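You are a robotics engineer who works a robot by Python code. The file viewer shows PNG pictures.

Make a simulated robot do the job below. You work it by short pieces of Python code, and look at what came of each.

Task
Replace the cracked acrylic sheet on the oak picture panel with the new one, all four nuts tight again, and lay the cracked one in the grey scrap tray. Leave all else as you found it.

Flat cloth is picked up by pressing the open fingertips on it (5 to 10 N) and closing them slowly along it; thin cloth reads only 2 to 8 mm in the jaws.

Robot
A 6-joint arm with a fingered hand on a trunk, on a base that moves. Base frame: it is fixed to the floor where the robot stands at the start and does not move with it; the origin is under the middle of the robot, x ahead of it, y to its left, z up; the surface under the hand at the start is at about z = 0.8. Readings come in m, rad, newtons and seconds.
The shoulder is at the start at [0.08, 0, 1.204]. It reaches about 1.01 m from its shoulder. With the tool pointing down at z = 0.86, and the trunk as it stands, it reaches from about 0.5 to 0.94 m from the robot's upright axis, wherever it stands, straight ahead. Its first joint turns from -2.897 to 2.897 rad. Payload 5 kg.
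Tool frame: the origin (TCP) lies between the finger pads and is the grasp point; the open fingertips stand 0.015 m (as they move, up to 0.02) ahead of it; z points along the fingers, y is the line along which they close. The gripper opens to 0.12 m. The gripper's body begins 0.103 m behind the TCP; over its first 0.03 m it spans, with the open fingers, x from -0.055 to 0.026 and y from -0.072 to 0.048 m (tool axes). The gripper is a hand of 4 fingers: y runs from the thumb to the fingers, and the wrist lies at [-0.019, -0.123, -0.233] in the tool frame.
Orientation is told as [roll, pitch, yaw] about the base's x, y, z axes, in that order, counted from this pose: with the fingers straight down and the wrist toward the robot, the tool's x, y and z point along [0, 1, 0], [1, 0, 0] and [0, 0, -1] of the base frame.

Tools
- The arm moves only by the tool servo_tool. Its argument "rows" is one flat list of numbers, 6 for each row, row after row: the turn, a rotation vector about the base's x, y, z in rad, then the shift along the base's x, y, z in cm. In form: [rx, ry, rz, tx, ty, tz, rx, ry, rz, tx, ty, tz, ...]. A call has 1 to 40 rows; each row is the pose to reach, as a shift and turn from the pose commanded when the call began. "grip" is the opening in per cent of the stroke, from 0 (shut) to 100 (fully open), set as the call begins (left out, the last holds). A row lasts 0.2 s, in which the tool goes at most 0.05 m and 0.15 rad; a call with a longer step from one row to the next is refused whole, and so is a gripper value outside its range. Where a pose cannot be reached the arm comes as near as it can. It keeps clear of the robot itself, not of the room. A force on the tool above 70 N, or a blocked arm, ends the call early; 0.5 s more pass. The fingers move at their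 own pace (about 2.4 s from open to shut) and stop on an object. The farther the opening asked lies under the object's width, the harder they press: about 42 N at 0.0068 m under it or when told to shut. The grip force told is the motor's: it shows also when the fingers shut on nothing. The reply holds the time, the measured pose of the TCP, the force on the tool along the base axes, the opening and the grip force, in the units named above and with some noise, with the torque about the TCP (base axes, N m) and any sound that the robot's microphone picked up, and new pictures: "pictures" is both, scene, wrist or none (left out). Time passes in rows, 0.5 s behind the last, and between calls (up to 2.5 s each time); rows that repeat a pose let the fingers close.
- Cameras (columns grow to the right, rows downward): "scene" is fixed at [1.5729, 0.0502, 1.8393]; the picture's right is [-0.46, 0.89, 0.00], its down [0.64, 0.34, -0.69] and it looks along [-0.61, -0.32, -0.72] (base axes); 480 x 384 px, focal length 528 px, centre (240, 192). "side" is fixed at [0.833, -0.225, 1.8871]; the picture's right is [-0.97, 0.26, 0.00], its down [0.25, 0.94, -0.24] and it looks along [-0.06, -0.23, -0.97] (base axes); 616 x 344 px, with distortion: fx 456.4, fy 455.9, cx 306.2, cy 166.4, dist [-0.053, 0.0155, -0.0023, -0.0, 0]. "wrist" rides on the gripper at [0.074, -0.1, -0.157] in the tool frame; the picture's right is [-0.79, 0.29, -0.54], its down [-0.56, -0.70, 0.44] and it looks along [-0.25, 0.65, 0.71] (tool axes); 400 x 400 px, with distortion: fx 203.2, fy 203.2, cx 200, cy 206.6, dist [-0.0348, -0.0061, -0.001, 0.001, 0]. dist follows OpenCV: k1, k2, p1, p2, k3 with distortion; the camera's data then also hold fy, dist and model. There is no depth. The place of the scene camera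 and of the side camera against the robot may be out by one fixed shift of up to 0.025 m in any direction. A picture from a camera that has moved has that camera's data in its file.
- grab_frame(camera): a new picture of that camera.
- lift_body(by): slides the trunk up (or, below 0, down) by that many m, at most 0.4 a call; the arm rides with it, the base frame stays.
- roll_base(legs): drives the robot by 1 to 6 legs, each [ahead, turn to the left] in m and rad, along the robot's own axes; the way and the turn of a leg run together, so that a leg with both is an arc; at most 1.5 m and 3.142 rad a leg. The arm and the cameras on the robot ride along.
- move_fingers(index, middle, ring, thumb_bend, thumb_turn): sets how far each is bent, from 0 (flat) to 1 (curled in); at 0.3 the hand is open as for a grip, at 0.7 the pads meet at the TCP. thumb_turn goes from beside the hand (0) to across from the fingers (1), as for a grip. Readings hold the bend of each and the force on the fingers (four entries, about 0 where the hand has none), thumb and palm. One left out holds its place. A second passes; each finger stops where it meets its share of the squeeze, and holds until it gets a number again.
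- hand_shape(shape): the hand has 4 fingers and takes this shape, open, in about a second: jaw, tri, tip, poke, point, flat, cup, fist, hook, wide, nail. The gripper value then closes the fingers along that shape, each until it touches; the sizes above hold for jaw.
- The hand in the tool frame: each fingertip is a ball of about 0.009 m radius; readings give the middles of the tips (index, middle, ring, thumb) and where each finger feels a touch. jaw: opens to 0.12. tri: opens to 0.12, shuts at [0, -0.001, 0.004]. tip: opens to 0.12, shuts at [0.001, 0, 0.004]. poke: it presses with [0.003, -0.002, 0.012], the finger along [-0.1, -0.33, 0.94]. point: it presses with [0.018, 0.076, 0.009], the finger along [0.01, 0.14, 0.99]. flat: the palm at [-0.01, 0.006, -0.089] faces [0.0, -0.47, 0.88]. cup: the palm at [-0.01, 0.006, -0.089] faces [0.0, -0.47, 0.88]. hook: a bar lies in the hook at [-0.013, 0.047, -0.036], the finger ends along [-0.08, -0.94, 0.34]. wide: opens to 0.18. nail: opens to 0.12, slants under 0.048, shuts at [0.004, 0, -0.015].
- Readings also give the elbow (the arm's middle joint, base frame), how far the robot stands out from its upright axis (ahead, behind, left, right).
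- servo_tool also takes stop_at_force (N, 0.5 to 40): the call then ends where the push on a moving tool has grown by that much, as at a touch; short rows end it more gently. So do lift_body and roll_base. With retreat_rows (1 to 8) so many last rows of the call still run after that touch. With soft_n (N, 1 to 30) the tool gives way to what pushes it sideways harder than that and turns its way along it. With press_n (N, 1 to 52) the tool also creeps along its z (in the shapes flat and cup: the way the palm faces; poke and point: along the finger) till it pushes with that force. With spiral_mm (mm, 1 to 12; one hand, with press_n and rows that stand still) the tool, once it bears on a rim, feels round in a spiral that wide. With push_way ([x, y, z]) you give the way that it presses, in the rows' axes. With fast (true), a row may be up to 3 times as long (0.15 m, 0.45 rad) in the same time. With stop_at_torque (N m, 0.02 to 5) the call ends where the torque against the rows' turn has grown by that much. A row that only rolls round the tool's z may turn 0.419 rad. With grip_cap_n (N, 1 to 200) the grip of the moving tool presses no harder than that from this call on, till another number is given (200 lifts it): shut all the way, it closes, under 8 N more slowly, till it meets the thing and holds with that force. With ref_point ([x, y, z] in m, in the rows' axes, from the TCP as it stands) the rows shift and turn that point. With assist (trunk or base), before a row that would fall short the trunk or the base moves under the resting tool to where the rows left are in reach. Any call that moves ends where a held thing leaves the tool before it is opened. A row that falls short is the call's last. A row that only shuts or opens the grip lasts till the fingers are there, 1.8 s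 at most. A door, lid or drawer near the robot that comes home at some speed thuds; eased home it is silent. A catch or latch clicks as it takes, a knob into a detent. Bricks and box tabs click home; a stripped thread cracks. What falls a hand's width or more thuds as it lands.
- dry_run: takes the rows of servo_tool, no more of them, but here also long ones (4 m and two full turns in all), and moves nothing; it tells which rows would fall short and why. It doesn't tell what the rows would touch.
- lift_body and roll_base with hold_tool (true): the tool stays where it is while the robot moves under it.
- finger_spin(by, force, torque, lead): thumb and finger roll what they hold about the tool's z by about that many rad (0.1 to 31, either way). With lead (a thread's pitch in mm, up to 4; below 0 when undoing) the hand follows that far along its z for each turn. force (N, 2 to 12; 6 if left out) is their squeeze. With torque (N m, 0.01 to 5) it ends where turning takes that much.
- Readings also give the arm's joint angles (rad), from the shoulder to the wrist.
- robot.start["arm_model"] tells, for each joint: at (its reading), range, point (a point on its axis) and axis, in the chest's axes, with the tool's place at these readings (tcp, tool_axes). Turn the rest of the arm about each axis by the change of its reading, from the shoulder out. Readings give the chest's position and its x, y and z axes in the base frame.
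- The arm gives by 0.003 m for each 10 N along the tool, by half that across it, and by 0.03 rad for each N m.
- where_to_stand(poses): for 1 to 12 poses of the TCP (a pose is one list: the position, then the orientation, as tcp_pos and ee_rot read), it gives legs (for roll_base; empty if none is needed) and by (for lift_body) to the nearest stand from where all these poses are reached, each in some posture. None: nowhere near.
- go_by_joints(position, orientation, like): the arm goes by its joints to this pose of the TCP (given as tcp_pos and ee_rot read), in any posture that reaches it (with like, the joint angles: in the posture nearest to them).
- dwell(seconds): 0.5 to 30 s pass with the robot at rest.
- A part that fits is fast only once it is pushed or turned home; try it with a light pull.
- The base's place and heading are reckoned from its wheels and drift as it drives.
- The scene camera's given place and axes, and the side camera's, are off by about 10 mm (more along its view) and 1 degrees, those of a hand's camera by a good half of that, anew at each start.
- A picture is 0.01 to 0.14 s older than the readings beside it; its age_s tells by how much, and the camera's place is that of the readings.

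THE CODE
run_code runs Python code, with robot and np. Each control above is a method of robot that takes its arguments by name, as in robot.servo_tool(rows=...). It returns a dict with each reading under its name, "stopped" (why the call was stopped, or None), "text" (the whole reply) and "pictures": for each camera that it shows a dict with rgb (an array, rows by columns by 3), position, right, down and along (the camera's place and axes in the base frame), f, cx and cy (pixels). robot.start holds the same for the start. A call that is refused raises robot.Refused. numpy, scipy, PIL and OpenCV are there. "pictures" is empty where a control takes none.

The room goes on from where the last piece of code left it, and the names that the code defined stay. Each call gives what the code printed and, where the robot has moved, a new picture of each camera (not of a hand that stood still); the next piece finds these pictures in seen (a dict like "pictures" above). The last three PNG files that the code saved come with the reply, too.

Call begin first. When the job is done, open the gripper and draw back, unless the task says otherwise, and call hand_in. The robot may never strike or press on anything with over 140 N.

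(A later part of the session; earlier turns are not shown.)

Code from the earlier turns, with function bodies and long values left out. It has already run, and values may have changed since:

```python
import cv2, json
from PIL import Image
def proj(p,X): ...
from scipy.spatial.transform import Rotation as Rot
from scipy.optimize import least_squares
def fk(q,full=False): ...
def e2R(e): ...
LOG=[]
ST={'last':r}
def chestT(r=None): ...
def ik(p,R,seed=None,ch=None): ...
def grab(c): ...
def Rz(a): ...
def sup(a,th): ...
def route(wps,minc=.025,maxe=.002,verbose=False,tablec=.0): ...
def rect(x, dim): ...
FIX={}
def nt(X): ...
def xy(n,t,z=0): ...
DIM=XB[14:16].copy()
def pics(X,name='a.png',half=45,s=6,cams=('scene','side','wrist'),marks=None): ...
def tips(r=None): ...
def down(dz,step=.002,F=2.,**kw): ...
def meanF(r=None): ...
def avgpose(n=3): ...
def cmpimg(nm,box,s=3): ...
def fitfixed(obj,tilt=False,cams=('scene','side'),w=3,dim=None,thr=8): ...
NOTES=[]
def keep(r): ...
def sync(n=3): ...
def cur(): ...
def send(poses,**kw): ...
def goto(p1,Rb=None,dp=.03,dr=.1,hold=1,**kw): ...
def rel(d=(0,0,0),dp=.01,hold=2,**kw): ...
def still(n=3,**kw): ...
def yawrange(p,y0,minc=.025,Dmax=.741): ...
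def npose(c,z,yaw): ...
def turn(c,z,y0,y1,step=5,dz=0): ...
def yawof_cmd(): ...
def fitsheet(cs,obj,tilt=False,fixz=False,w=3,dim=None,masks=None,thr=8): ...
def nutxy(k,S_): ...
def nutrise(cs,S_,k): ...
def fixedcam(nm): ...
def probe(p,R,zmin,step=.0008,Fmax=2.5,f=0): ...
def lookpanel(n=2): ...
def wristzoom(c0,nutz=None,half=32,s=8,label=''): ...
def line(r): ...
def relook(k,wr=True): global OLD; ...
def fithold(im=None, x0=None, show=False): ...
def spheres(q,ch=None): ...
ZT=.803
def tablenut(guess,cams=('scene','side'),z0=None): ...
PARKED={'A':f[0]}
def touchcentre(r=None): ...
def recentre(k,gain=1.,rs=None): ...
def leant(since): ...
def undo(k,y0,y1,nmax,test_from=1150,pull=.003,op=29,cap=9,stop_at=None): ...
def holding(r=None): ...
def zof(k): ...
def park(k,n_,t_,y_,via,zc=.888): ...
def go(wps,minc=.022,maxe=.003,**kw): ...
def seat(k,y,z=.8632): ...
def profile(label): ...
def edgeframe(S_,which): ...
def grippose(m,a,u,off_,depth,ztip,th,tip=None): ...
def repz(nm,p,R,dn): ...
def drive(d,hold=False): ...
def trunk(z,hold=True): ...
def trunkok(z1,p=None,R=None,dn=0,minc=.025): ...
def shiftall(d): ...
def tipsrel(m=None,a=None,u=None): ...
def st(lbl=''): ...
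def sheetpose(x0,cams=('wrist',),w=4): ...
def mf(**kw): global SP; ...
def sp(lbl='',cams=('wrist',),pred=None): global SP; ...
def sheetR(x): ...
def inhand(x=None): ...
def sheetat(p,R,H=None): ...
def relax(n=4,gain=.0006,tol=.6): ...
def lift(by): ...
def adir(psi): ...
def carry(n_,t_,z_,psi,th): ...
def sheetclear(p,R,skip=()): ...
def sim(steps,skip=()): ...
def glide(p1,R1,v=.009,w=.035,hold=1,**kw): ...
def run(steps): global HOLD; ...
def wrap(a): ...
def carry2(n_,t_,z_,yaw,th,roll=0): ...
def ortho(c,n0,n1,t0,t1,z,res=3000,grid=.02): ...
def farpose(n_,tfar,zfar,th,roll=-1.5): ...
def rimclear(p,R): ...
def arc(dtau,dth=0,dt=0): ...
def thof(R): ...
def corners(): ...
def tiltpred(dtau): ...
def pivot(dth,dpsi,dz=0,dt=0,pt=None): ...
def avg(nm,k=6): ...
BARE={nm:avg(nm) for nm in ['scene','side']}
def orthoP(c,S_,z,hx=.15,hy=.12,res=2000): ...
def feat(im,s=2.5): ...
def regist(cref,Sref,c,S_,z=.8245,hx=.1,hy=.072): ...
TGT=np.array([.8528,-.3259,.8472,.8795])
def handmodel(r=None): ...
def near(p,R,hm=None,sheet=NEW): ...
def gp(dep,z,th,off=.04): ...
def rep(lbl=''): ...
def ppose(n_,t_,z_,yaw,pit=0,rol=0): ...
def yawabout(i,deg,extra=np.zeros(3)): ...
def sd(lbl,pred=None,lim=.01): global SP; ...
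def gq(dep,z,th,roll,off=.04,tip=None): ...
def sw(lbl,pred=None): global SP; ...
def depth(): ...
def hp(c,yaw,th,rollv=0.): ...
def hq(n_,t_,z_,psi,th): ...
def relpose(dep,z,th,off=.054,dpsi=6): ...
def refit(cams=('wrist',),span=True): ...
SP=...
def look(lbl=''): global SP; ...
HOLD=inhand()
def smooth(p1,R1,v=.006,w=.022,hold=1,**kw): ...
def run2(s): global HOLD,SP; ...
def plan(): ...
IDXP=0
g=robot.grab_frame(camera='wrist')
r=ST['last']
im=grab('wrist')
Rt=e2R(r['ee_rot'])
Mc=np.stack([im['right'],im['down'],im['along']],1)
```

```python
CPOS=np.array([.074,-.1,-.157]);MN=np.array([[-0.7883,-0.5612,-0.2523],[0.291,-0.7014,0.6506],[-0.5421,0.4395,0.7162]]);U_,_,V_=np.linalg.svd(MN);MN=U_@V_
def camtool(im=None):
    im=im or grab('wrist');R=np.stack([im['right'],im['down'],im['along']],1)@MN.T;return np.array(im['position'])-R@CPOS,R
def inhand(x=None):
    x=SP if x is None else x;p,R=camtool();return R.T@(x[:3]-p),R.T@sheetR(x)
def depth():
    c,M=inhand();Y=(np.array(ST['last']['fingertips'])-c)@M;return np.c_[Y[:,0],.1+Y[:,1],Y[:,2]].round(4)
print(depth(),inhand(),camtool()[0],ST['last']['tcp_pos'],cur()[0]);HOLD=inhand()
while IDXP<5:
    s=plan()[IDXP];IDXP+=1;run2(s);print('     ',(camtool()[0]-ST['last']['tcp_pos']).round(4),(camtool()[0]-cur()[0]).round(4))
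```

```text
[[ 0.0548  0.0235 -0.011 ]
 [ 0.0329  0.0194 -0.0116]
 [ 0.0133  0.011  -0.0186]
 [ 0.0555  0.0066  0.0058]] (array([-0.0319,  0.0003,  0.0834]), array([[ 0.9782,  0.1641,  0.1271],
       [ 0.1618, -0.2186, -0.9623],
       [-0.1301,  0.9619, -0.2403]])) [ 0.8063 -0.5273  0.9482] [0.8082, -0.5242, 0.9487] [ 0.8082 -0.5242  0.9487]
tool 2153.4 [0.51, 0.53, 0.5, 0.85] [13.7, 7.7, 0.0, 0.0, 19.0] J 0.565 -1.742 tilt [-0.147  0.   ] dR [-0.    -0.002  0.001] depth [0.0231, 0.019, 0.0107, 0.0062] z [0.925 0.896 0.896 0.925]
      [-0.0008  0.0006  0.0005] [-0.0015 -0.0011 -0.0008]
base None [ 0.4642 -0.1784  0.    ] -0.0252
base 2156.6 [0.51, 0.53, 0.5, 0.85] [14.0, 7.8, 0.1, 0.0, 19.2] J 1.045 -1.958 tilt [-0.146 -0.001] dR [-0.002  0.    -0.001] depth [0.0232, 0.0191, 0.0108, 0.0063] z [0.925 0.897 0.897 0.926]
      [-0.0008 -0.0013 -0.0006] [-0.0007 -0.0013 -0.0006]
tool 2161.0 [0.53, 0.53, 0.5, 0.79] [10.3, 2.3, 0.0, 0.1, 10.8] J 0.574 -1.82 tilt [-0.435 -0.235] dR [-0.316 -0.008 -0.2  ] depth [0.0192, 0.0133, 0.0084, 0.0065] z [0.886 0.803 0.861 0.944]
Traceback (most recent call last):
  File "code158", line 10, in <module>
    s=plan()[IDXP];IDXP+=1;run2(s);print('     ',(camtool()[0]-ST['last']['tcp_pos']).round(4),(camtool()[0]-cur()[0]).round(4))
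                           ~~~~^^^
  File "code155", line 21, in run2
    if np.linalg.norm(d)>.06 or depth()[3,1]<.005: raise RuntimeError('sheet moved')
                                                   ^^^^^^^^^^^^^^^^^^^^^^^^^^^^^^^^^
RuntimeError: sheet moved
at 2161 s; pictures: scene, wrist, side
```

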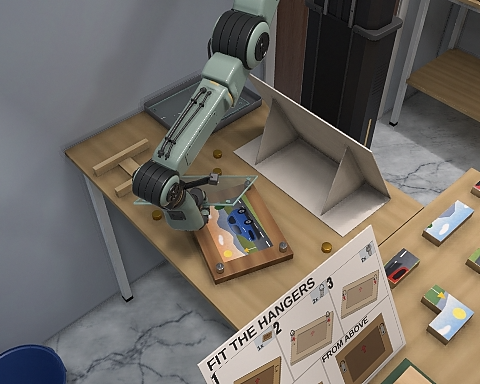

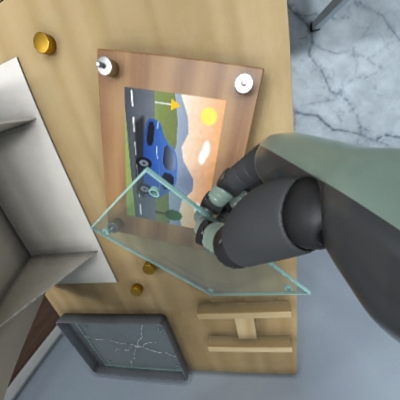

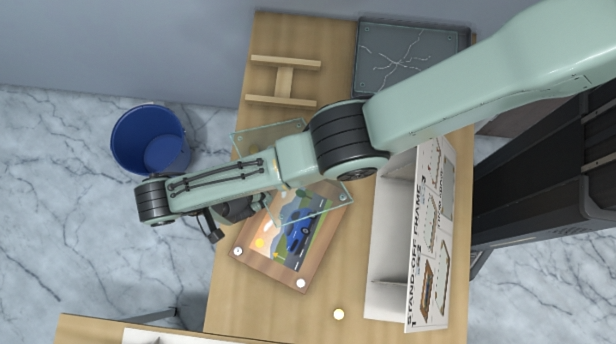

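```python
for l in LOG[-4:]: print(l['t'],l['bend'],l['finger forces'],l['fingertips'],l['ft_force'],l.get('touch'))
print(NOTES[-3:])
for cams in [('wrist',),('scene','side')]:
    f=fitfixed(SP,tilt=True,cams=cams,w=6);print(f,[nt(c).round(3) for c in rect(f[0],DIM)])
pics(SP[:3],half=70,s=3.5,marks=rect(SP,DIM))
```

```text
2155.6 [0.51, 0.53, 0.5, 0.85, 1.0] [13.9, 7.8, 0.0, 0.1, 19.3, 0.0] [[0.0078, 0.0365, 0.0054], [-0.0144, 0.0344, 0.0044], [-0.0358, 0.0398, 0.0006], [0.0079, 0.0241, -0.015]] [0.6, 0.3, -2.9] [[0.0083, 0.0306, 0.0035], [-0.0126, 0.0288, 0.0027], None, [0.0052, 0.0295, -0.0106]]
2156.1 [0.51, 0.53, 0.5, 0.85, 1.0] [13.8, 7.8, 0.0, 0.0, 19.3, 0.0] [[0.0078, 0.0365, 0.0054], [-0.0144, 0.0344, 0.0044], [-0.0358, 0.0398, 0.0006], [0.0079, 0.0241, -0.015]] [0.2, -0.6, -2.8] [[0.0074, 0.0312, 0.0046], [-0.0131, 0.0296, 0.0016], None, [0.0046, 0.03, -0.0092]]
2156.6 [0.51, 0.53, 0.5, 0.85, 1.0] [14.0, 7.8, 0.1, 0.0, 19.2, 0.1] [[0.0078, 0.0365, 0.0054], [-0.0144, 0.0344, 0.0044], [-0.0358, 0.0398, 0.0006], [0.0079, 0.0241, -0.015]] [0.8, 0.0, -2.4] [[0.0081, 0.0309, 0.0048], [-0.0129, 0.0292, 0.0017], None, [0.0055, 0.0303, -0.0094]]
2161.0 [0.53, 0.53, 0.5, 0.79, 1.0] [10.3, 2.3, 0.0, 0.1, 10.8, 0.1] [[0.008, 0.0344, 0.0057], [-0.0143, 0.0357, 0.0028], [-0.0358, 0.0398, 0.0006], [0.0059, 0.0151, -0.0056]] [0.3, 0.3, -3.0] [[0.0074, 0.0285, 0.0056], [-0.0147, 0.0287, 0.0033], None, [0.0053, 0.0238, -0.0058]]
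[(676.8, 'stopped in row 2: the held thing left the tool; the commanded pose is now the measured one'), (677.8, 'stopped in row 3: the held thing left the tool; the commanded pose is now the measured one')]
(array([ 0.8256, -0.4473,  0.8734,  1.7784, -0.4359, -0.2347]), [119], 0.05) [array([ 1.079, -0.201,  0.886]), array([ 0.921, -0.287,  0.803]), array([ 0.777, -0.08 ,  0.861]), array([0.935, 0.007, 0.944])]
(array([ 0.825 , -0.4483,  0.8735,  1.7765, -0.4201, -0.2399]), [79, 93], 0.07) [array([ 1.079, -0.202,  0.884]), array([ 0.919, -0.289,  0.803]), array([ 0.776, -0.081,  0.863]), array([0.936, 0.006, 0.944])]
at 2161 s; pictures: a.png
```

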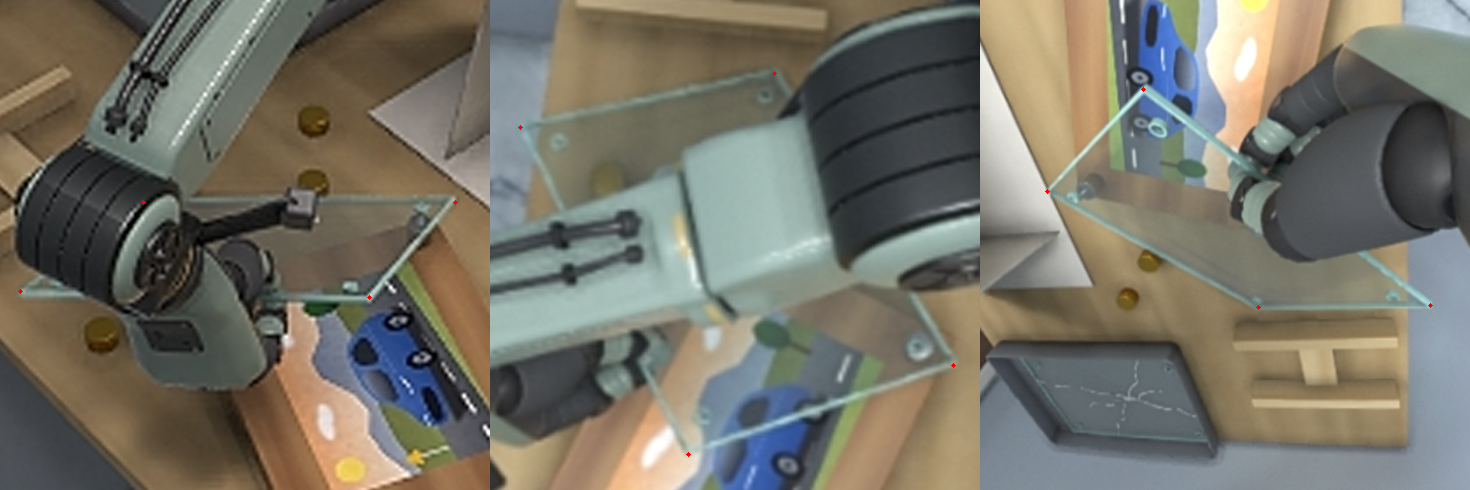

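```python
def look(lbl=''):
    global SP
    r=ST['last'];f=fitfixed(SP,tilt=True,cams=('wrist',),w=6)
    if f[1][0]<80 or np.linalg.norm(f[0][:3]-SP[:3])>.012: f=refit()[0]
    SP=f[0];print(lbl,r['t'],r['bend'][:4],r['finger forces'][:5],'thumb',r['fingertips'][3],'Fz',meanF()[2].round(1),'tilt',SP[4:].round(3),'yaw %.3f'%SP[3],f[1:],'depth',depth()[:,1].tolist(),rect(SP,DIM)[:,2].round(3))
for i in range(3):
    keep(robot.dwell(seconds=.5));look()
```

```text
2161.5 [0.53, 0.52, 0.5, 0.79] [9.3, 1.9, 0.0, 0.0, 9.4] thumb [0.0067, 0.0142, -0.0049] Fz -2.4 tilt [-0.44 -0.23] yaw 1.774 ([107], 0.04) depth [0.0156, 0.0144, 0.0063, 0.0051] [0.886 0.802 0.859 0.943]
 2162.0 [0.53, 0.52, 0.5, 0.79] [9.7, 2.9, 0.0, 0.1, 10.6] thumb [0.0053, 0.0144, -0.0061] Fz -2.0 tilt [-0.442 -0.232] yaw 1.773 ([132], 0.05) depth [0.0171, 0.0161, 0.0077, 0.0052] [0.887 0.802 0.86  0.944]
 2162.5 [0.53, 0.52, 0.5, 0.79] [9.5, 2.9, 0.0, 0.0, 10.6] thumb [0.0053, 0.0144, -0.0061] Fz -2.1 tilt [-0.442 -0.231] yaw 1.772 ([109], 0.04) depth [0.0171, 0.0161, 0.0077, 0.0052] [0.886 0.802 0.86  0.944]
at 2162 s; pictures: scene, wrist, side
```

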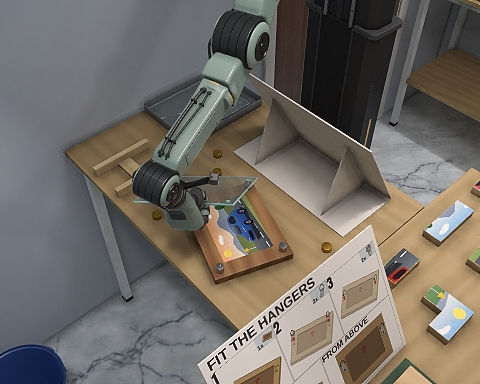

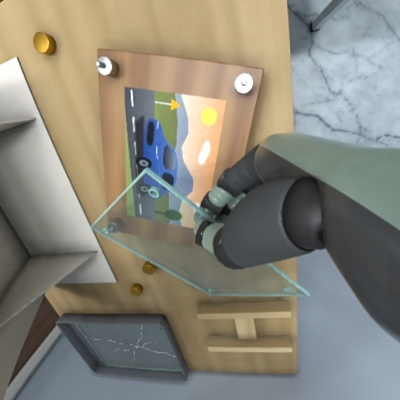

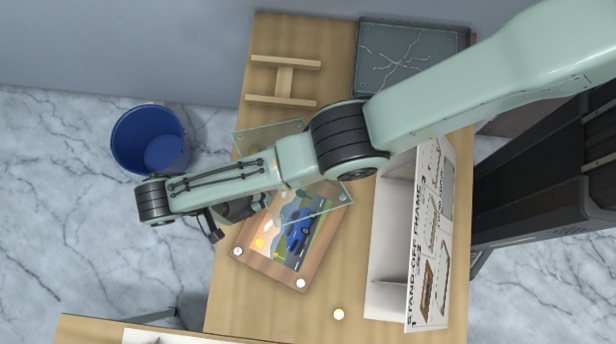

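```python
f=fitfixed(SP,tilt=True,cams=('scene','side','wrist'),w=4);print(f);SPall=f[0]
print(depth(),[nt(c).round(4) for c in rect(SPall,DIM)])
STUD={k:np.r_[nutxy(k,TGT),.8555] for k in 'ABCD'};print({k:nt(v).round(4) for k,v in STUD.items()})
def loc(x,X): return (np.array(X)-x[:3])@sheetR(x)
print('now',{k:loc(SPall,STUD[k]).round(4) for k in 'AB'})
def leanpose(nB,tB,yaw):
    def mk(v): return np.r_[v[:3],yaw,v[3:]]
    def fr(v):
        x=mk(v);cb=x[:3]+sheetR(x)@[-.13,.1,-.003]
        return np.r_[cb-xy(nB,tB,ZT),loc(x,STUD['A'])[2]+.003,loc(x,STUD['B'])[2]+.003]
    return mk(least_squares(fr,np.r_[SPall[:3],SPall[4:]]).x)
for nB in [.90,.915,.93]:
    for yaw in [1.65,1.72,1.78,1.85]:
        x=leanpose(nB,-.3115,yaw);A_,B_=loc(x,STUD['A']),loc(x,STUD['B'])
        P3=np.array([xy(nB,-.3115,0),STUD['A'],STUD['B']])[:,:2];w=np.linalg.solve(np.vstack([P3.T,np.ones(3)]),np.r_[x[:2],1])
        print(nB,yaw,x.round(3),'A',A_[:2].round(3),'B',B_[:2].round(3),'shares',w.round(2),'nutB',loc(x,np.r_[PARKED['B'],.817]).round(3))
# stud height check
c=dict(FIX['scene'],rgb=BARE['scene']['rgb']);tl=[]
for k in 'ABCD':
    u=proj(c,STUD[k])[0];A=np.array([[14,0,(10-u[0])*14],[0,14,(8-u[1])*14]]);t=cv2.warpAffine(c['rgb'],A,(280,300),flags=cv2.INTER_CUBIC)
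    for z in [.8245,.8432,.8555,.86]: cv2.circle(t,tuple(int(round(a)) for a in A@np.r_[proj(c,np.r_[STUD[k][:2],z])[0],1]),2,(255,0,0),-1)
    tl.append(t)
Image.fromarray(np.hstack(tl)).save('a.png')
```

```text
(array([ 0.8245, -0.4475,  0.873 ,  1.7739, -0.442 , -0.2315]), [72, 98, 118], 0.17)
[[ 0.0552  0.0171 -0.0096]
 [ 0.0337  0.0161 -0.0103]
 [ 0.0125  0.0077 -0.0147]
 [ 0.0559  0.0052  0.0074]] [array([ 1.0776, -0.2021,  0.8863]), array([ 0.9193, -0.2877,  0.8021]), array([ 0.7759, -0.0792,  0.8597]), array([0.9342, 0.0064, 0.9439])]
{'A': array([ 0.9502, -0.1475,  0.8555]), 'B': array([ 0.7995, -0.0935,  0.8555]), 'C': array([0.8738, 0.1131, 0.8555]), 'D': array([1.0241, 0.0595, 0.8555])}
now {'A': array([-0.0223, -0.0084, -0.0183]), 'B': array([ 0.1043,  0.0885, -0.0035])}
0.9 1.65 [ 0.825 -0.468  0.854  1.65  -0.207 -0.213] A [ 0.004 -0.019] B [0.116 0.096] shares [0.1  0.83 0.07] nutB [ 0.004  0.134 -0.011]
0.9 1.72 [ 0.816 -0.462  0.853  1.72  -0.221 -0.198] A [-0.004 -0.028] B [0.115 0.079] shares [0.11 0.75 0.14] nutB [ 0.006  0.124 -0.011]
0.9 1.78 [ 0.807 -0.457  0.852  1.78  -0.233 -0.185] A [-0.012 -0.035] B [0.113 0.064] shares [0.12 0.68 0.2 ] nutB [ 0.007  0.116 -0.011]
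0.9 1.85 [ 0.796 -0.452  0.852  1.85  -0.245 -0.168] A [-0.022 -0.043] B [0.11  0.047] shares [0.14 0.59 0.27] nutB [ 0.008  0.106 -0.011]
0.915 1.65 [ 0.839 -0.473  0.855  1.65  -0.213 -0.219] A [ 0.011 -0.006] B [0.122 0.109] shares [ 0.07  0.94 -0.01] nutB [ 0.01   0.147 -0.01 ]
0.915 1.72 [ 0.829 -0.467  0.854  1.72  -0.228 -0.204] A [ 0.003 -0.015] B [0.122 0.092] shares [0.08 0.86 0.06] nutB [ 0.013  0.137 -0.01 ]
0.915 1.78 [ 0.821 -0.463  0.854  1.78  -0.24  -0.19 ] A [-0.004 -0.023] B [0.121 0.077] shares [0.09 0.78 0.12] nutB [ 0.015  0.129 -0.01 ]
0.915 1.85 [ 0.81  -0.458  0.853  1.85  -0.252 -0.173] A [-0.013 -0.031] B [0.119 0.059] shares [0.11 0.69 0.19] nutB [ 0.017  0.118 -0.01 ]
0.93 1.65 [ 0.853 -0.479  0.856  1.65  -0.219 -0.226] A [0.017 0.008] B [0.128 0.123] shares [ 0.05  1.05 -0.1 ] nutB [ 0.016  0.161 -0.009]
0.93 1.72 [ 0.843 -0.473  0.856  1.72  -0.234 -0.21 ] A [ 0.01  -0.002] B [0.129 0.105] shares [ 0.06  0.97 -0.03] nutB [ 0.02   0.15  -0.009]
0.93 1.78 [ 0.835 -0.468  0.855  1.78  -0.247 -0.196] A [ 0.004 -0.01 ] B [0.129 0.089] shares [0.07 0.9  0.04] nutB [ 0.023  0.141 -0.009]
0.93 1.85 [ 0.824 -0.463  0.854  1.85  -0.26  -0.178] A [-0.004 -0.019] B [0.128 0.071] shares [0.09 0.8  0.11] nutB [ 0.025  0.13  -0.009]
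at 2162 s; pictures: a.png
```

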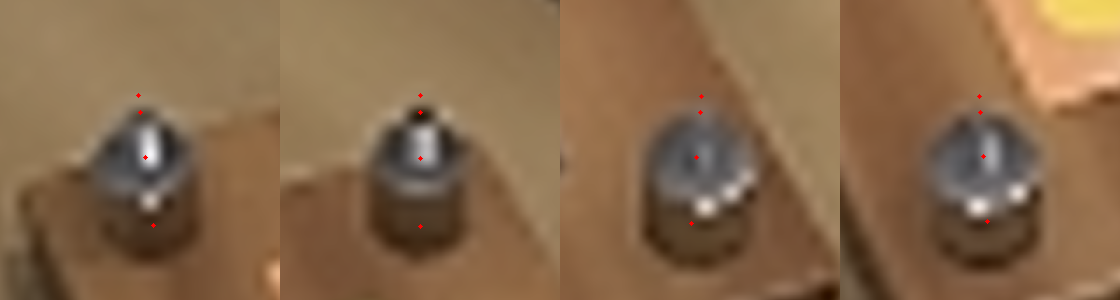

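```python
t0=ST['last']['t']
def look3(lbl='',pred=None):
    global SP
    x0=SP if pred is None else pred
    f=fitfixed(x0,tilt=True,cams=('scene','side','wrist'),w=5);r=ST['last']
    if np.linalg.norm(f[0][:3]-x0[:3])>.012 or f[2]>.35: print('DOUBT',f);f=fitfixed(refit()[0][0],tilt=True,cams=('scene','side','wrist'),w=5)
    SP=f[0];print(lbl,r['t'],r['bend'][:4],r['finger forces'][:5],'F',meanF().round(1),'pose',SP.round(3),f[1:],'\n    depth',depth().tolist(),'\n    studs',{k:loc(SP,STUD[k]).round(4).tolist() for k in 'ABCD' if abs(loc(SP,STUD[k])[:2]).max()<.14},rect(SP,DIM)[:,2].round(3))
SP=SPall.copy()
d=STUD['B']-(SP[:3]+sheetR(SP)@[.11,.08,-.003]);d[2]=0;print(d)
p,R=cur();smooth(p+d*.6+[0,0,-.002],R,v=.002,hold=1);x=SP.copy();x[:3]+=d*.6;look3('shift',x)
pics(STUD['B'],half=16,s=15)
```

```text
[-0.006  -0.0063  0.    ]
shift 2163.7 [0.53, 0.52, 0.5, 0.79] [9.5, 2.7, 0.0, 0.0, 10.5] F [ 0.5 -0.2 -1.6] pose [ 0.822 -0.452  0.872  1.783 -0.442 -0.219] ([81, 93, 133], 0.13) 
    depth [[0.0553, 0.0161, -0.0096], [0.0338, 0.0145, -0.0106], [0.0125, 0.0072, -0.0149], [0.0558, 0.0042, 0.0075]] 
    studs {'A': [-0.0187, -0.0117, -0.0195], 'B': [0.1088, 0.0839, -0.0039]} [0.886 0.802 0.857 0.941]
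at 2164 s; pictures: scene, wrist, side, a.png
```

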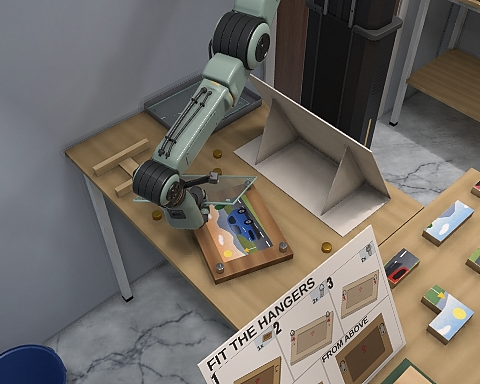

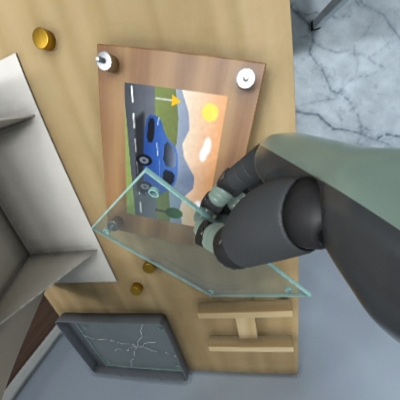

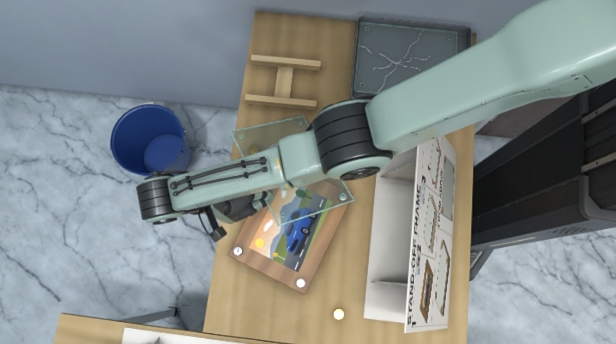

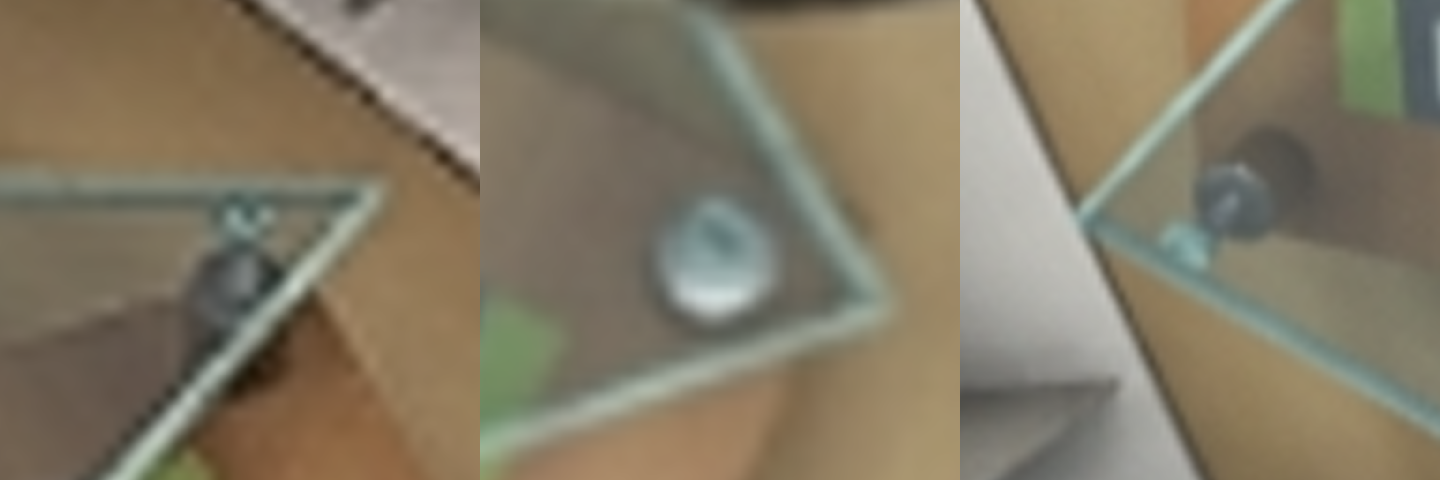

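```python
d=STUD['B']-(SP[:3]+sheetR(SP)@[.11,.08,-.002]);d[2]=0;print(d)
p,R=cur();smooth(p+d+[0,0,-.004],R,v=.002,hold=1);x=SP.copy();x[:3]+=d+[0,0,-.003];look3('shift',x)
pics(STUD['B'],half=16,s=15)
```

```text
[-0.0025 -0.0011  0.    ]
shift 2165.0 [0.54, 0.52, 0.5, 0.79] [9.3, 2.5, 0.1, 0.1, 10.1] F [-0.3 -0.2 -1.8] pose [ 0.818 -0.456  0.868  1.796 -0.428 -0.2  ] ([78, 86, 116], 0.21) 
    depth [[0.0542, 0.0141, -0.0076], [0.0327, 0.0127, -0.009], [0.0114, 0.0056, -0.0134], [0.0542, 0.0024, 0.0097]] 
    studs {'A': [-0.0147, -0.0174, -0.019], 'B': [0.1139, 0.0765, -0.0033]} [0.884 0.802 0.852 0.934]
at 2165 s; pictures: scene, wrist, side, a.png
```

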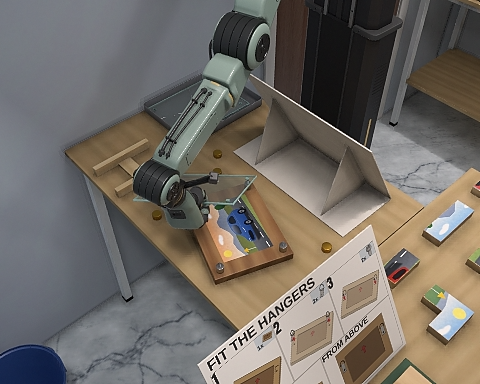

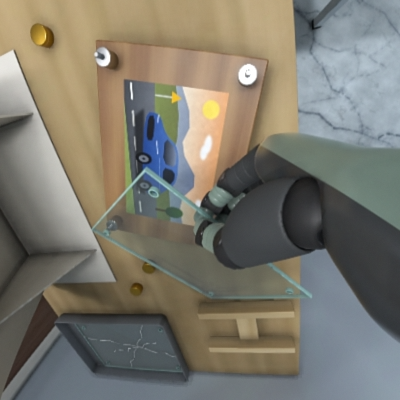

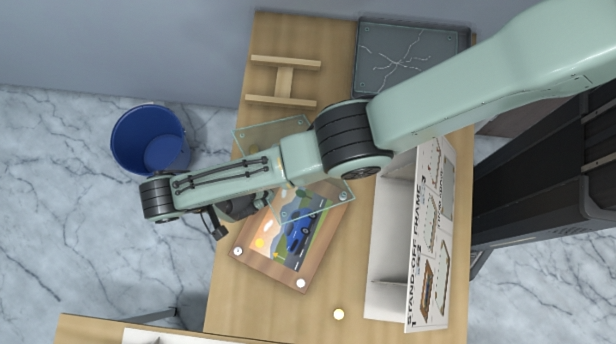

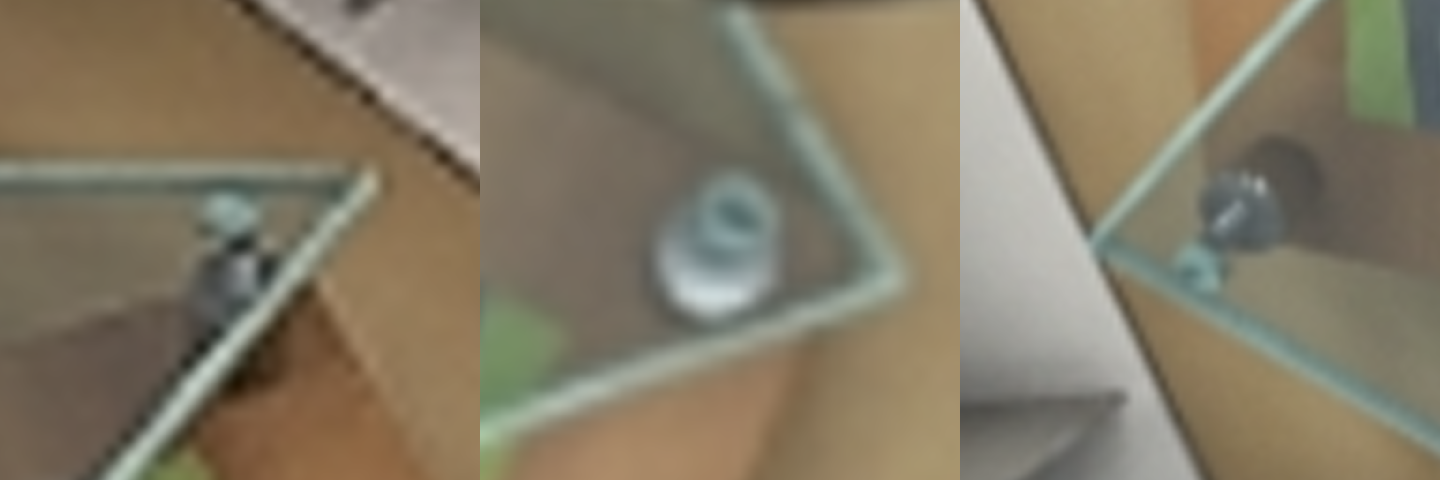

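```python
def both(lbl='',pred=None,show='ABCD'):
    global SP,SF
    x0=SP if pred is None else pred;r=ST['last']
    fw=fitfixed(x0,tilt=True,cams=('wrist',),w=6)
    if fw[1][0]<70 or np.linalg.norm(fw[0][:3]-x0[:3])>.012: print('DOUBT',fw);fw=refit()[0]
    SP=fw[0];ff=fitfixed(SP,tilt=True,w=4);SF=ff[0]
    print(lbl,r['t'],r['bend'][:4],r['finger forces'][:5],'F',meanF().round(1),'depth',depth()[:,1].tolist(),'h',depth()[:,2].tolist())
    for nm,f in (('wrist',fw),('fixed',ff)): print('   ',nm,f[0].round(4),f[1:],{k:loc(f[0],STUD[k]).round(4).tolist() for k in show if abs(loc(f[0],STUD[k])[:2]).max()<.14})
both();print(camtool()[0],cur()[0])
```

```text
2165.0 [0.54, 0.52, 0.5, 0.79] [9.3, 2.5, 0.1, 0.1, 10.1] F [-0.3 -0.2 -1.8] depth [0.0175, 0.016, 0.0088, 0.0058] h [-0.0103, -0.0116, -0.0158, 0.0069]
    wrist [ 0.8201 -0.4565  0.8707  1.7887 -0.4342 -0.2112] ([119], 0.05) {'A': [-0.0143, -0.0145, -0.0207], 'B': [0.1137, 0.0805, -0.0053]}
    fixed [ 0.8181 -0.4547  0.8699  1.7877 -0.4255 -0.2052] ([80, 86], 0.07) {'A': [-0.0162, -0.0165, -0.0202], 'B': [0.1117, 0.0787, -0.0048]}
[ 0.8796 -0.4015  0.9378] [ 0.8795 -0.3977  0.9376]
at 2165 s; pictures: none, as the robot has not moved
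```

```python
aS=sheetR(SF)[:,1].copy();aS[2]=0;aS/=np.linalg.norm(aS);uS=np.cross([0,0,-1],aS)
p,R=cur();smooth(p+uS*.001-aS*.002+[0,0,-.006],R,v=.002,hold=1);x=SP.copy();x[:3]+=[0,0,-.004];both('down',x)
pics(STUD['B'],half=16,s=15)
```

```text
down 2166.5 [0.54, 0.53, 0.5, 0.79] [9.2, 2.2, 0.0, 0.0, 9.7] F [-0.2  0.  -1.4] depth [0.0172, 0.0157, 0.0084, 0.006] h [-0.0105, -0.0119, -0.0161, 0.007]
    wrist [ 0.8215 -0.4528  0.8661  1.7916 -0.4041 -0.2025] ([131], 0.05) {'A': [-0.0164, -0.015, -0.0147], 'B': [0.1116, 0.0802, -0.0012]}
    fixed [ 0.819  -0.4538  0.8664  1.7888 -0.3971 -0.1971] ([71, 82], 0.08) {'A': [-0.016, -0.0174, -0.0161], 'B': [0.1117, 0.0782, -0.0024]}
at 2167 s; pictures: scene, wrist, side, a.png
```

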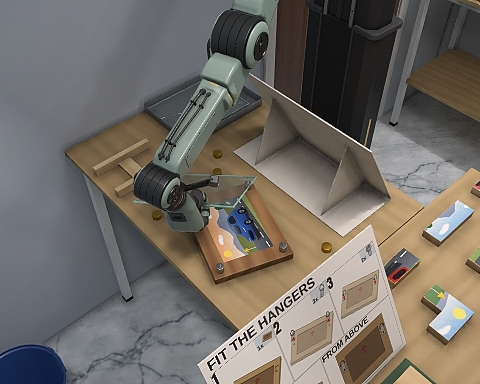

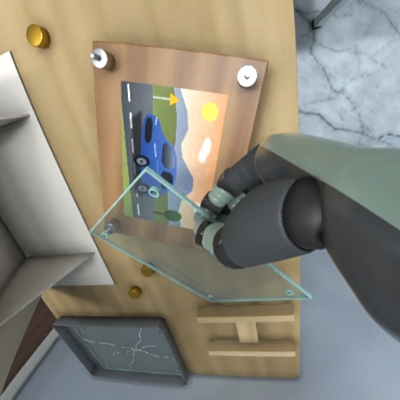

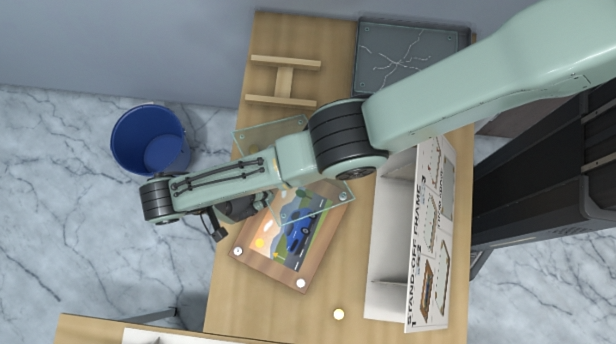

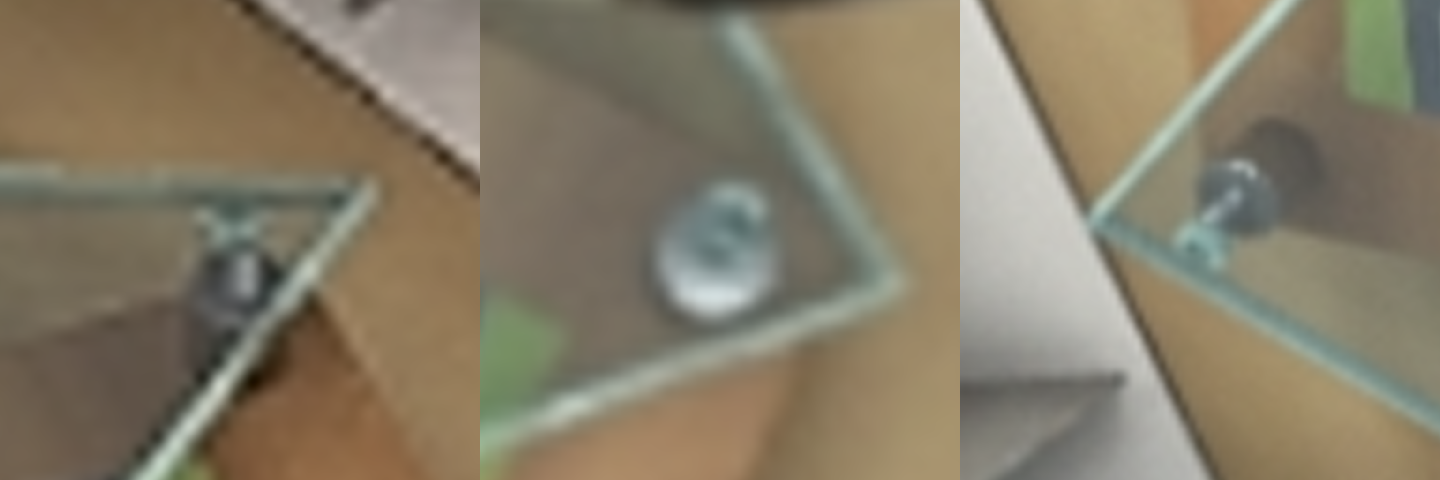

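```python
for dz,da,du in [(-.007,-.0035,.0015),(-.007,-.0025,.001)]:
    p,R=cur();smooth(p+uS*du+aS*da+[0,0,dz],R,v=.0025,hold=1);x=SP.copy();x[2]+=dz*.5;x[4]-=dz/.18;both('down',x)
    if np.linalg.norm(meanF()[:2])>2.5: break
pics(STUD['B'],half=16,s=15)
```

```text
down 2168.0 [0.54, 0.53, 0.5, 0.79] [9.0, 2.3, 0.1, 0.0, 9.6] F [-0.4  0.4 -1.8] depth [0.017, 0.0152, 0.0076, 0.0066] h [-0.0109, -0.0121, -0.0159, 0.0072]
    wrist [ 0.8212 -0.4537  0.8626  1.7889 -0.3584 -0.2065] ([115], 0.04) {'A': [-0.0149, -0.0174, -0.0111], 'B': [0.1124, 0.0793, -0.0022]}
    fixed [ 0.8204 -0.4531  0.8627  1.7876 -0.3499 -0.2006] ([77, 86], 0.08) {'A': [-0.0156, -0.0181, -0.0112], 'B': [0.1116, 0.0788, -0.0023]}
  >> 2169.5 out of reach, approached as far as the arm can: row 6 (row 6: the arm is stretched; short by 0.003 m and 0.0 rad)
down 2169.5 [0.54, 0.53, 0.5, 0.78] [9.3, 2.0, 0.0, 0.1, 9.4] F [ 0.8 -0.5 -2. ] depth [0.0169, 0.0143, 0.0076, 0.0065] h [-0.0108, -0.0116, -0.017, 0.0073]
    wrist [ 0.8215 -0.4511  0.8602  1.7866 -0.3557 -0.1769] ([118], 0.06) {'A': [-0.0165, -0.0175, -0.0086], 'B': [0.1107, 0.0789, 0.0038]}
    fixed [ 0.8207 -0.4514  0.8597  1.7874 -0.3524 -0.1743] ([71, 78], 0.08) {'A': [-0.0164, -0.0185, -0.0084], 'B': [0.1109, 0.0778, 0.004]}
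at 2170 s; pictures: scene, wrist, side, a.png
```

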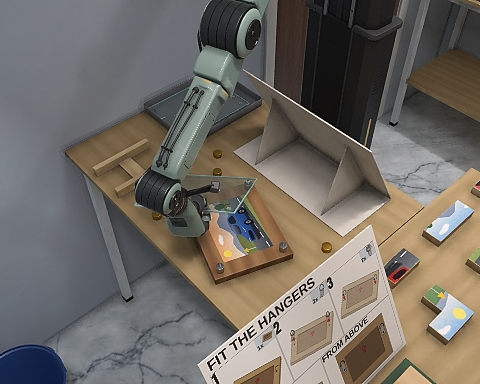

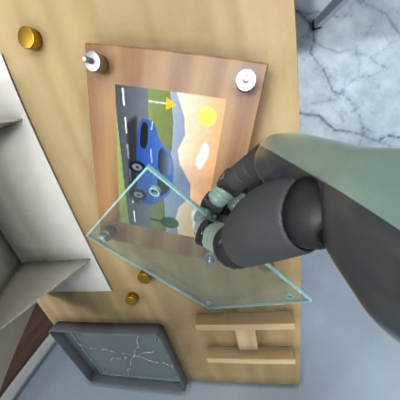

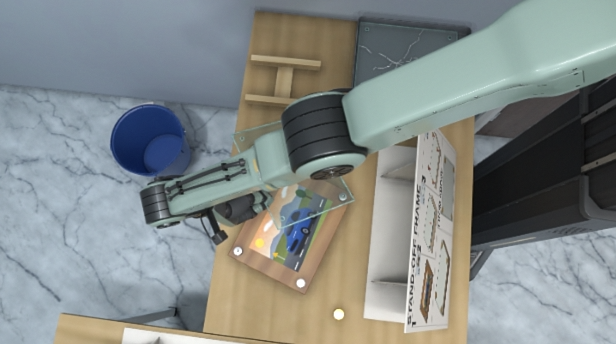

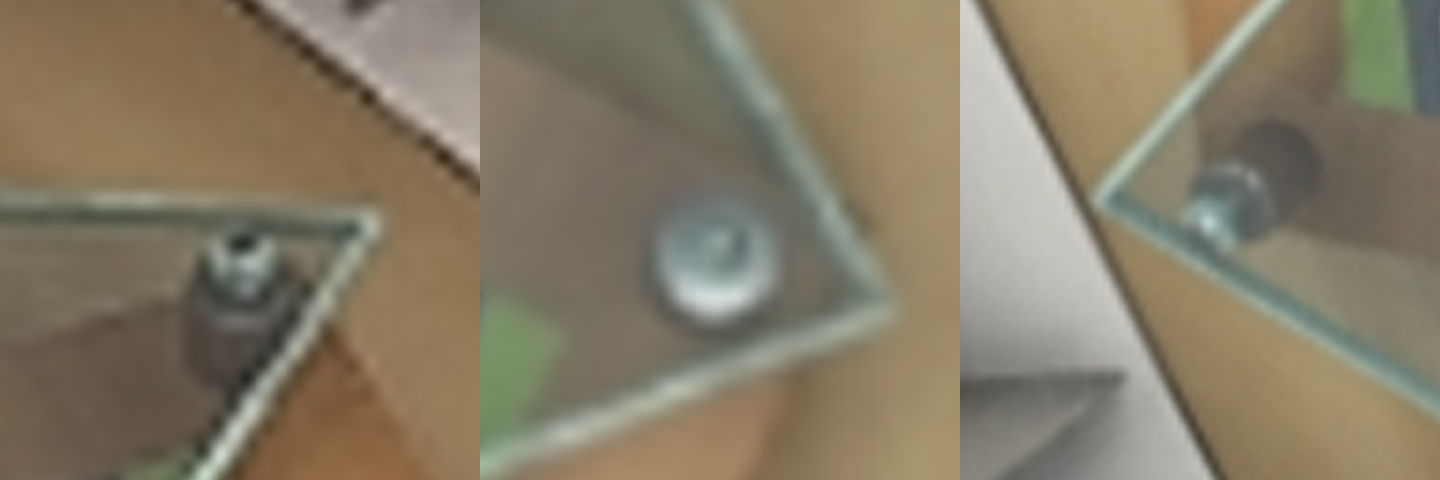

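```python
t0=ST['last']['t'];print(ST['last']['joint angles'],ST['last']['chest position'])
keep(robot.move_fingers(index=.51,middle=.51,ring=.48));both('fingers off')
keep(robot.move_fingers(thumb_bend=.70));both('open')
lift(-.012);x=SP.copy();x[2]-=.003;x[4]+=.03;both('lowered',x)
print(ST['last']['joint angles'],ST['last']['chest position'],leant(t0))
```

```text
[-0.349, 0.853, 0.0, 0.197, -0.112, -1.588, -0.382] [0.3767, -0.3272, 1.5595]
fingers off 2170.8 [0.52, 0.54, 0.48, 0.79] [0.0, 4.2, 0.1, 0.1, 2.8] F [ 0.4 -0.  -1.2] depth [0.0174, 0.0149, 0.0072, 0.0069] h [-0.015, -0.0118, -0.0208, 0.0075]
    wrist [ 0.821  -0.4514  0.8608  1.7857 -0.3631 -0.1767] ([115], 0.05) {'A': [-0.0165, -0.0178, -0.0095], 'B': [0.1107, 0.0786, 0.0038]}
    fixed [ 0.8203 -0.4518  0.86    1.7852 -0.3583 -0.1724] ([72, 82], 0.06) {'A': [-0.0161, -0.0188, -0.0091], 'B': [0.111, 0.0776, 0.0042]}
open 2172.1 [0.53, 0.52, 0.48, 0.76] [1.0, 0.2, 0.1, 0.0, 0.1] F [ 0.4  0.2 -1. ] depth [0.018, 0.0158, 0.008, 0.0167] h [-0.0134, -0.0135, -0.0205, 0.0281]
    wrist [ 0.8222 -0.4516  0.8604  1.7891 -0.3635 -0.1766] ([127], 0.06) {'A': [-0.016, -0.0167, -0.0088], 'B': [0.1116, 0.0792, 0.0042]}
    fixed [ 0.8205 -0.4515  0.8598  1.7866 -0.3562 -0.173 ] ([73, 84], 0.06) {'A': [-0.0164, -0.0186, -0.0087], 'B': [0.1109, 0.0777, 0.0043]}
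lift None [0.3756, -0.3266, 1.5478] [0.0, 0.7, -1.1] [0.1, 0.0, 0.1, 0.0, 0.0, 0.0]
lowered 2174.6 [0.51, 0.51, 0.48, 0.73] [0.0, 0.0, 0.0, 0.1, 0.0] F [-0.4  0.  -0.2] depth [0.0195, 0.0151, 0.0078, 0.0202] h [-0.0173, -0.0165, -0.0212, 0.0299]
    wrist [ 0.8221 -0.4521  0.8545  1.7724 -0.3016 -0.1786] ([116], 0.06) {'A': [-0.0141, -0.0195, -0.0024], 'B': [0.1113, 0.0797, 0.0054]}
    fixed [ 0.8199 -0.4526  0.8547  1.7715 -0.2969 -0.173 ] ([68, 84], 0.08) {'A': [-0.0141, -0.0216, -0.0033], 'B': [0.1112, 0.0777, 0.0049]}
[-0.351, 0.848, 0.0, 0.208, -0.112, -1.593, -0.382] [0.3756, -0.3266, 1.5478] False
at 2175 s; pictures: scene, wrist, side
```

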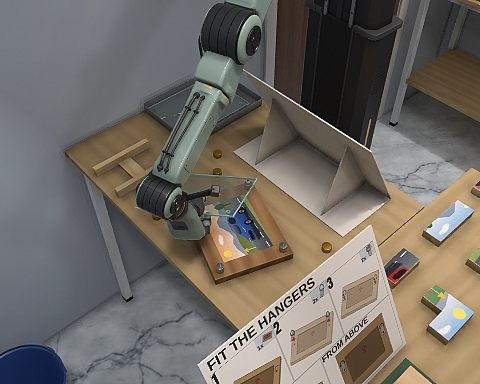

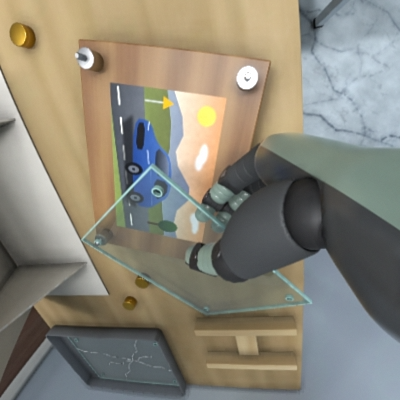

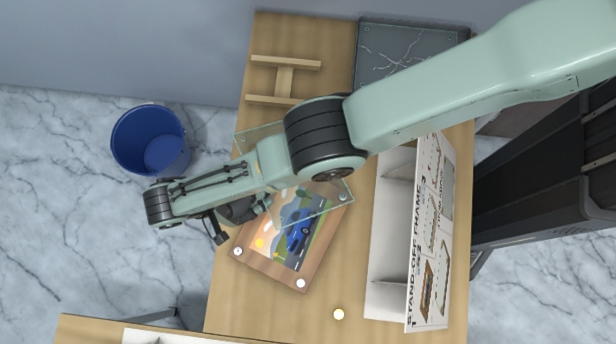

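```python
t0=ST['last']['t']
LEAN=SF.copy()
lift(-.003);trunk(1.495);print(ST['last']['joint angles'],ST['last']['finger forces'])
def rels(x,u,dep,h,phi,tip,dyaw=0,droll=0):
    M=sheetR(x);R=M@Rz(np.radians(dyaw))@Rot.from_rotvec([0,np.radians(droll),0]).as_matrix()@sup([0,1,0],phi);return x[:3]+M@[u,-.1+dep,h]-R@np.array(tip),R
p,R=cur();aL=sheetR(LEAN)[:,1]
w=[(p-aL*.042+[0,0,-.002],R)];print(route(w),near(*w[0],sheet=LEAN))
go(w,dp=.008)
both('out')
for b in [.80,.84,.87,.90,.93,.96]:
    keep(robot.move_fingers(index=.44,middle=.44,ring=.42,thumb_bend=b));r=keep(robot.dwell(seconds=.5));print(b,r['bend'],r['fingertips'][3],r['finger forces'])
```

```text
lift None [0.3765, -0.3272, 1.544] [0.6, -0.7, -0.5] [0.0, 0.0, 0.0, 0.0, 0.0, 0.1]
  >> 2177.5 out of reach, approached as far as the arm can: row 1
trunk None [0.3757, -0.3274, 1.5368]
[-0.349, 0.93, 0.0, 0.044, -0.112, -1.517, -0.374] [0.1, 0.1, 0.1, 0.0, 0.1, 0.0]
(False, {'card': (0.216, 'fore'), 'card2': (0.193, 'cam'), 'table': (0.055, 'hand'), 'wall': (0.343, 'upper'), 'ik': (0.0184, '')}, array([-0.3613,  0.8973,  0.    ,  0.2082, -0.1054, -1.6092, -0.3756])) {'table': 0.0502, 'panel': 0.0383, 'studs': 0.0525, 'nuts': 0.1134, 'rest': 0.2376, 'sheet': 0.0204}
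route False {'card': (0.216, 'fore'), 'card2': (0.193, 'cam'), 'table': (0.055, 'hand'), 'wall': (0.343, 'upper'), 'ik': (0.0184, '')}
Traceback (most recent call last):
  File "code168", line 8, in <module>
    go(w,dp=.008)
    ~~^^^^^^^^^^^
  File "code63", line 4, in go
    if not ok: raise RuntimeError('route refused')
               ^^^^^^^^^^^^^^^^^^^^^^^^^^^^^^^^^^^
RuntimeError: route refused
at 2179 s; pictures: scene, wrist, side
```

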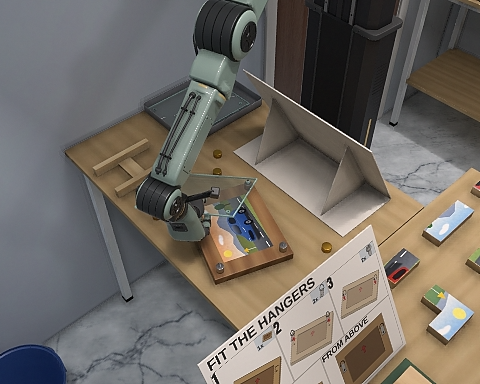

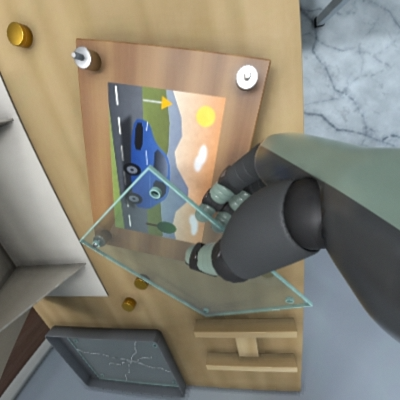

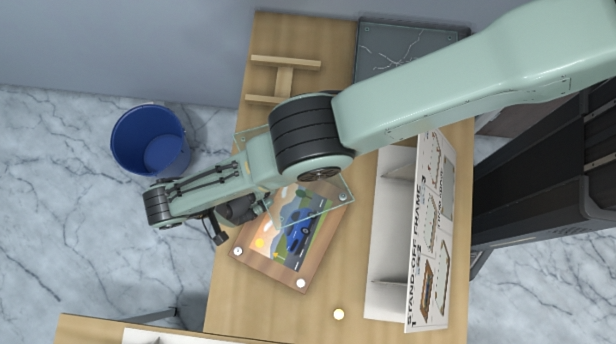

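```python
r=ST['last'];print(r['text'])
print(robot.dry_run(rows=[0,0,0,-.5,0,0.1, 0,0,0,-1,0,0.2])['text'])
p,R=np.array(r['tcp_pos']),e2R(r['ee_rot']);q,e=ik(p,R,[-.35,.7,0,.5,-.11,-1.75,-.38]);print(q,e)
q0=np.array(r['joint angles']);cp,cR=chestT()
for a in np.linspace(0,1,5):
    pp,RR=fk(q0+(q-q0)*a);print((cR@pp+cp-p).round(4))
```

```text
t: 2178.5
tcp_pos: [0.8849, -0.3943, 0.9041]
ee_rot: [0.27, 1.178, 0.606]
ft_force: [1.0, -0.3, 0.3]
mean force: [0.28, 0.33, 0.18]
wrist_torque: [-0.04, -0.01, -0.02]
width: 0.0326
grip_force: 0.0
shape: fingers
bend: [0.51, 0.51, 0.48, 0.73, 1.0]
finger forces: [0.1, 0.1, 0.1, 0.0, 0.1, 0.0]
fingertips: [[0.0082, 0.037, 0.0054], [-0.0144, 0.037, 0.0042], [-0.0363, 0.0427, 0.0004], [0.0001, -0.0099, 0.0041]]
joint angles: [-0.349, 0.93, 0.0, 0.044, -0.112, -1.517, -0.374]
elbow: [0.8006, -0.3643, 1.3278]
trunk travel left (down, up): [-0.815, 0.025]
robot x, y, heading: [0.3767, -0.3253, -0.373]
stands out: [0.716, 0.296, 0.338, 0.338]
chest position: [0.3757, -0.3274, 1.537]
chest axes: [[0.9308, -0.3656, -0.0001], [0.3656, 0.9308, -0.0001], [0.0001, 0.0, 1.0]]
would fall short: row 1, 2 (row 1: joint 3 at its end (1 is at the shoulder); short by 0.004 m and 0.0 rad; another posture of the arm reaches the last pose; with assist the robot looks for a place from which the rows are in reach)
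fingertips at the last pose, as now bent (base frame): [[0.881, -0.379, 0.87], [0.889, -0.4, 0.868], [0.902, -0.418, 0.862], [0.869, -0.397, 0.913]]
[-0.3489  0.7825  0.      0.3679 -0.1128 -1.693  -0.3923] 1.3000713058099202e-08
[ 0.1689 -0.1581  0.4247]
[ 0.1477 -0.1508  0.4214]
[ 0.1259 -0.1432  0.4179]
[ 0.1033 -0.1353  0.4142]
[ 0.0801 -0.1273  0.4103]
at 2179 s; pictures: scene, wrist, side
```

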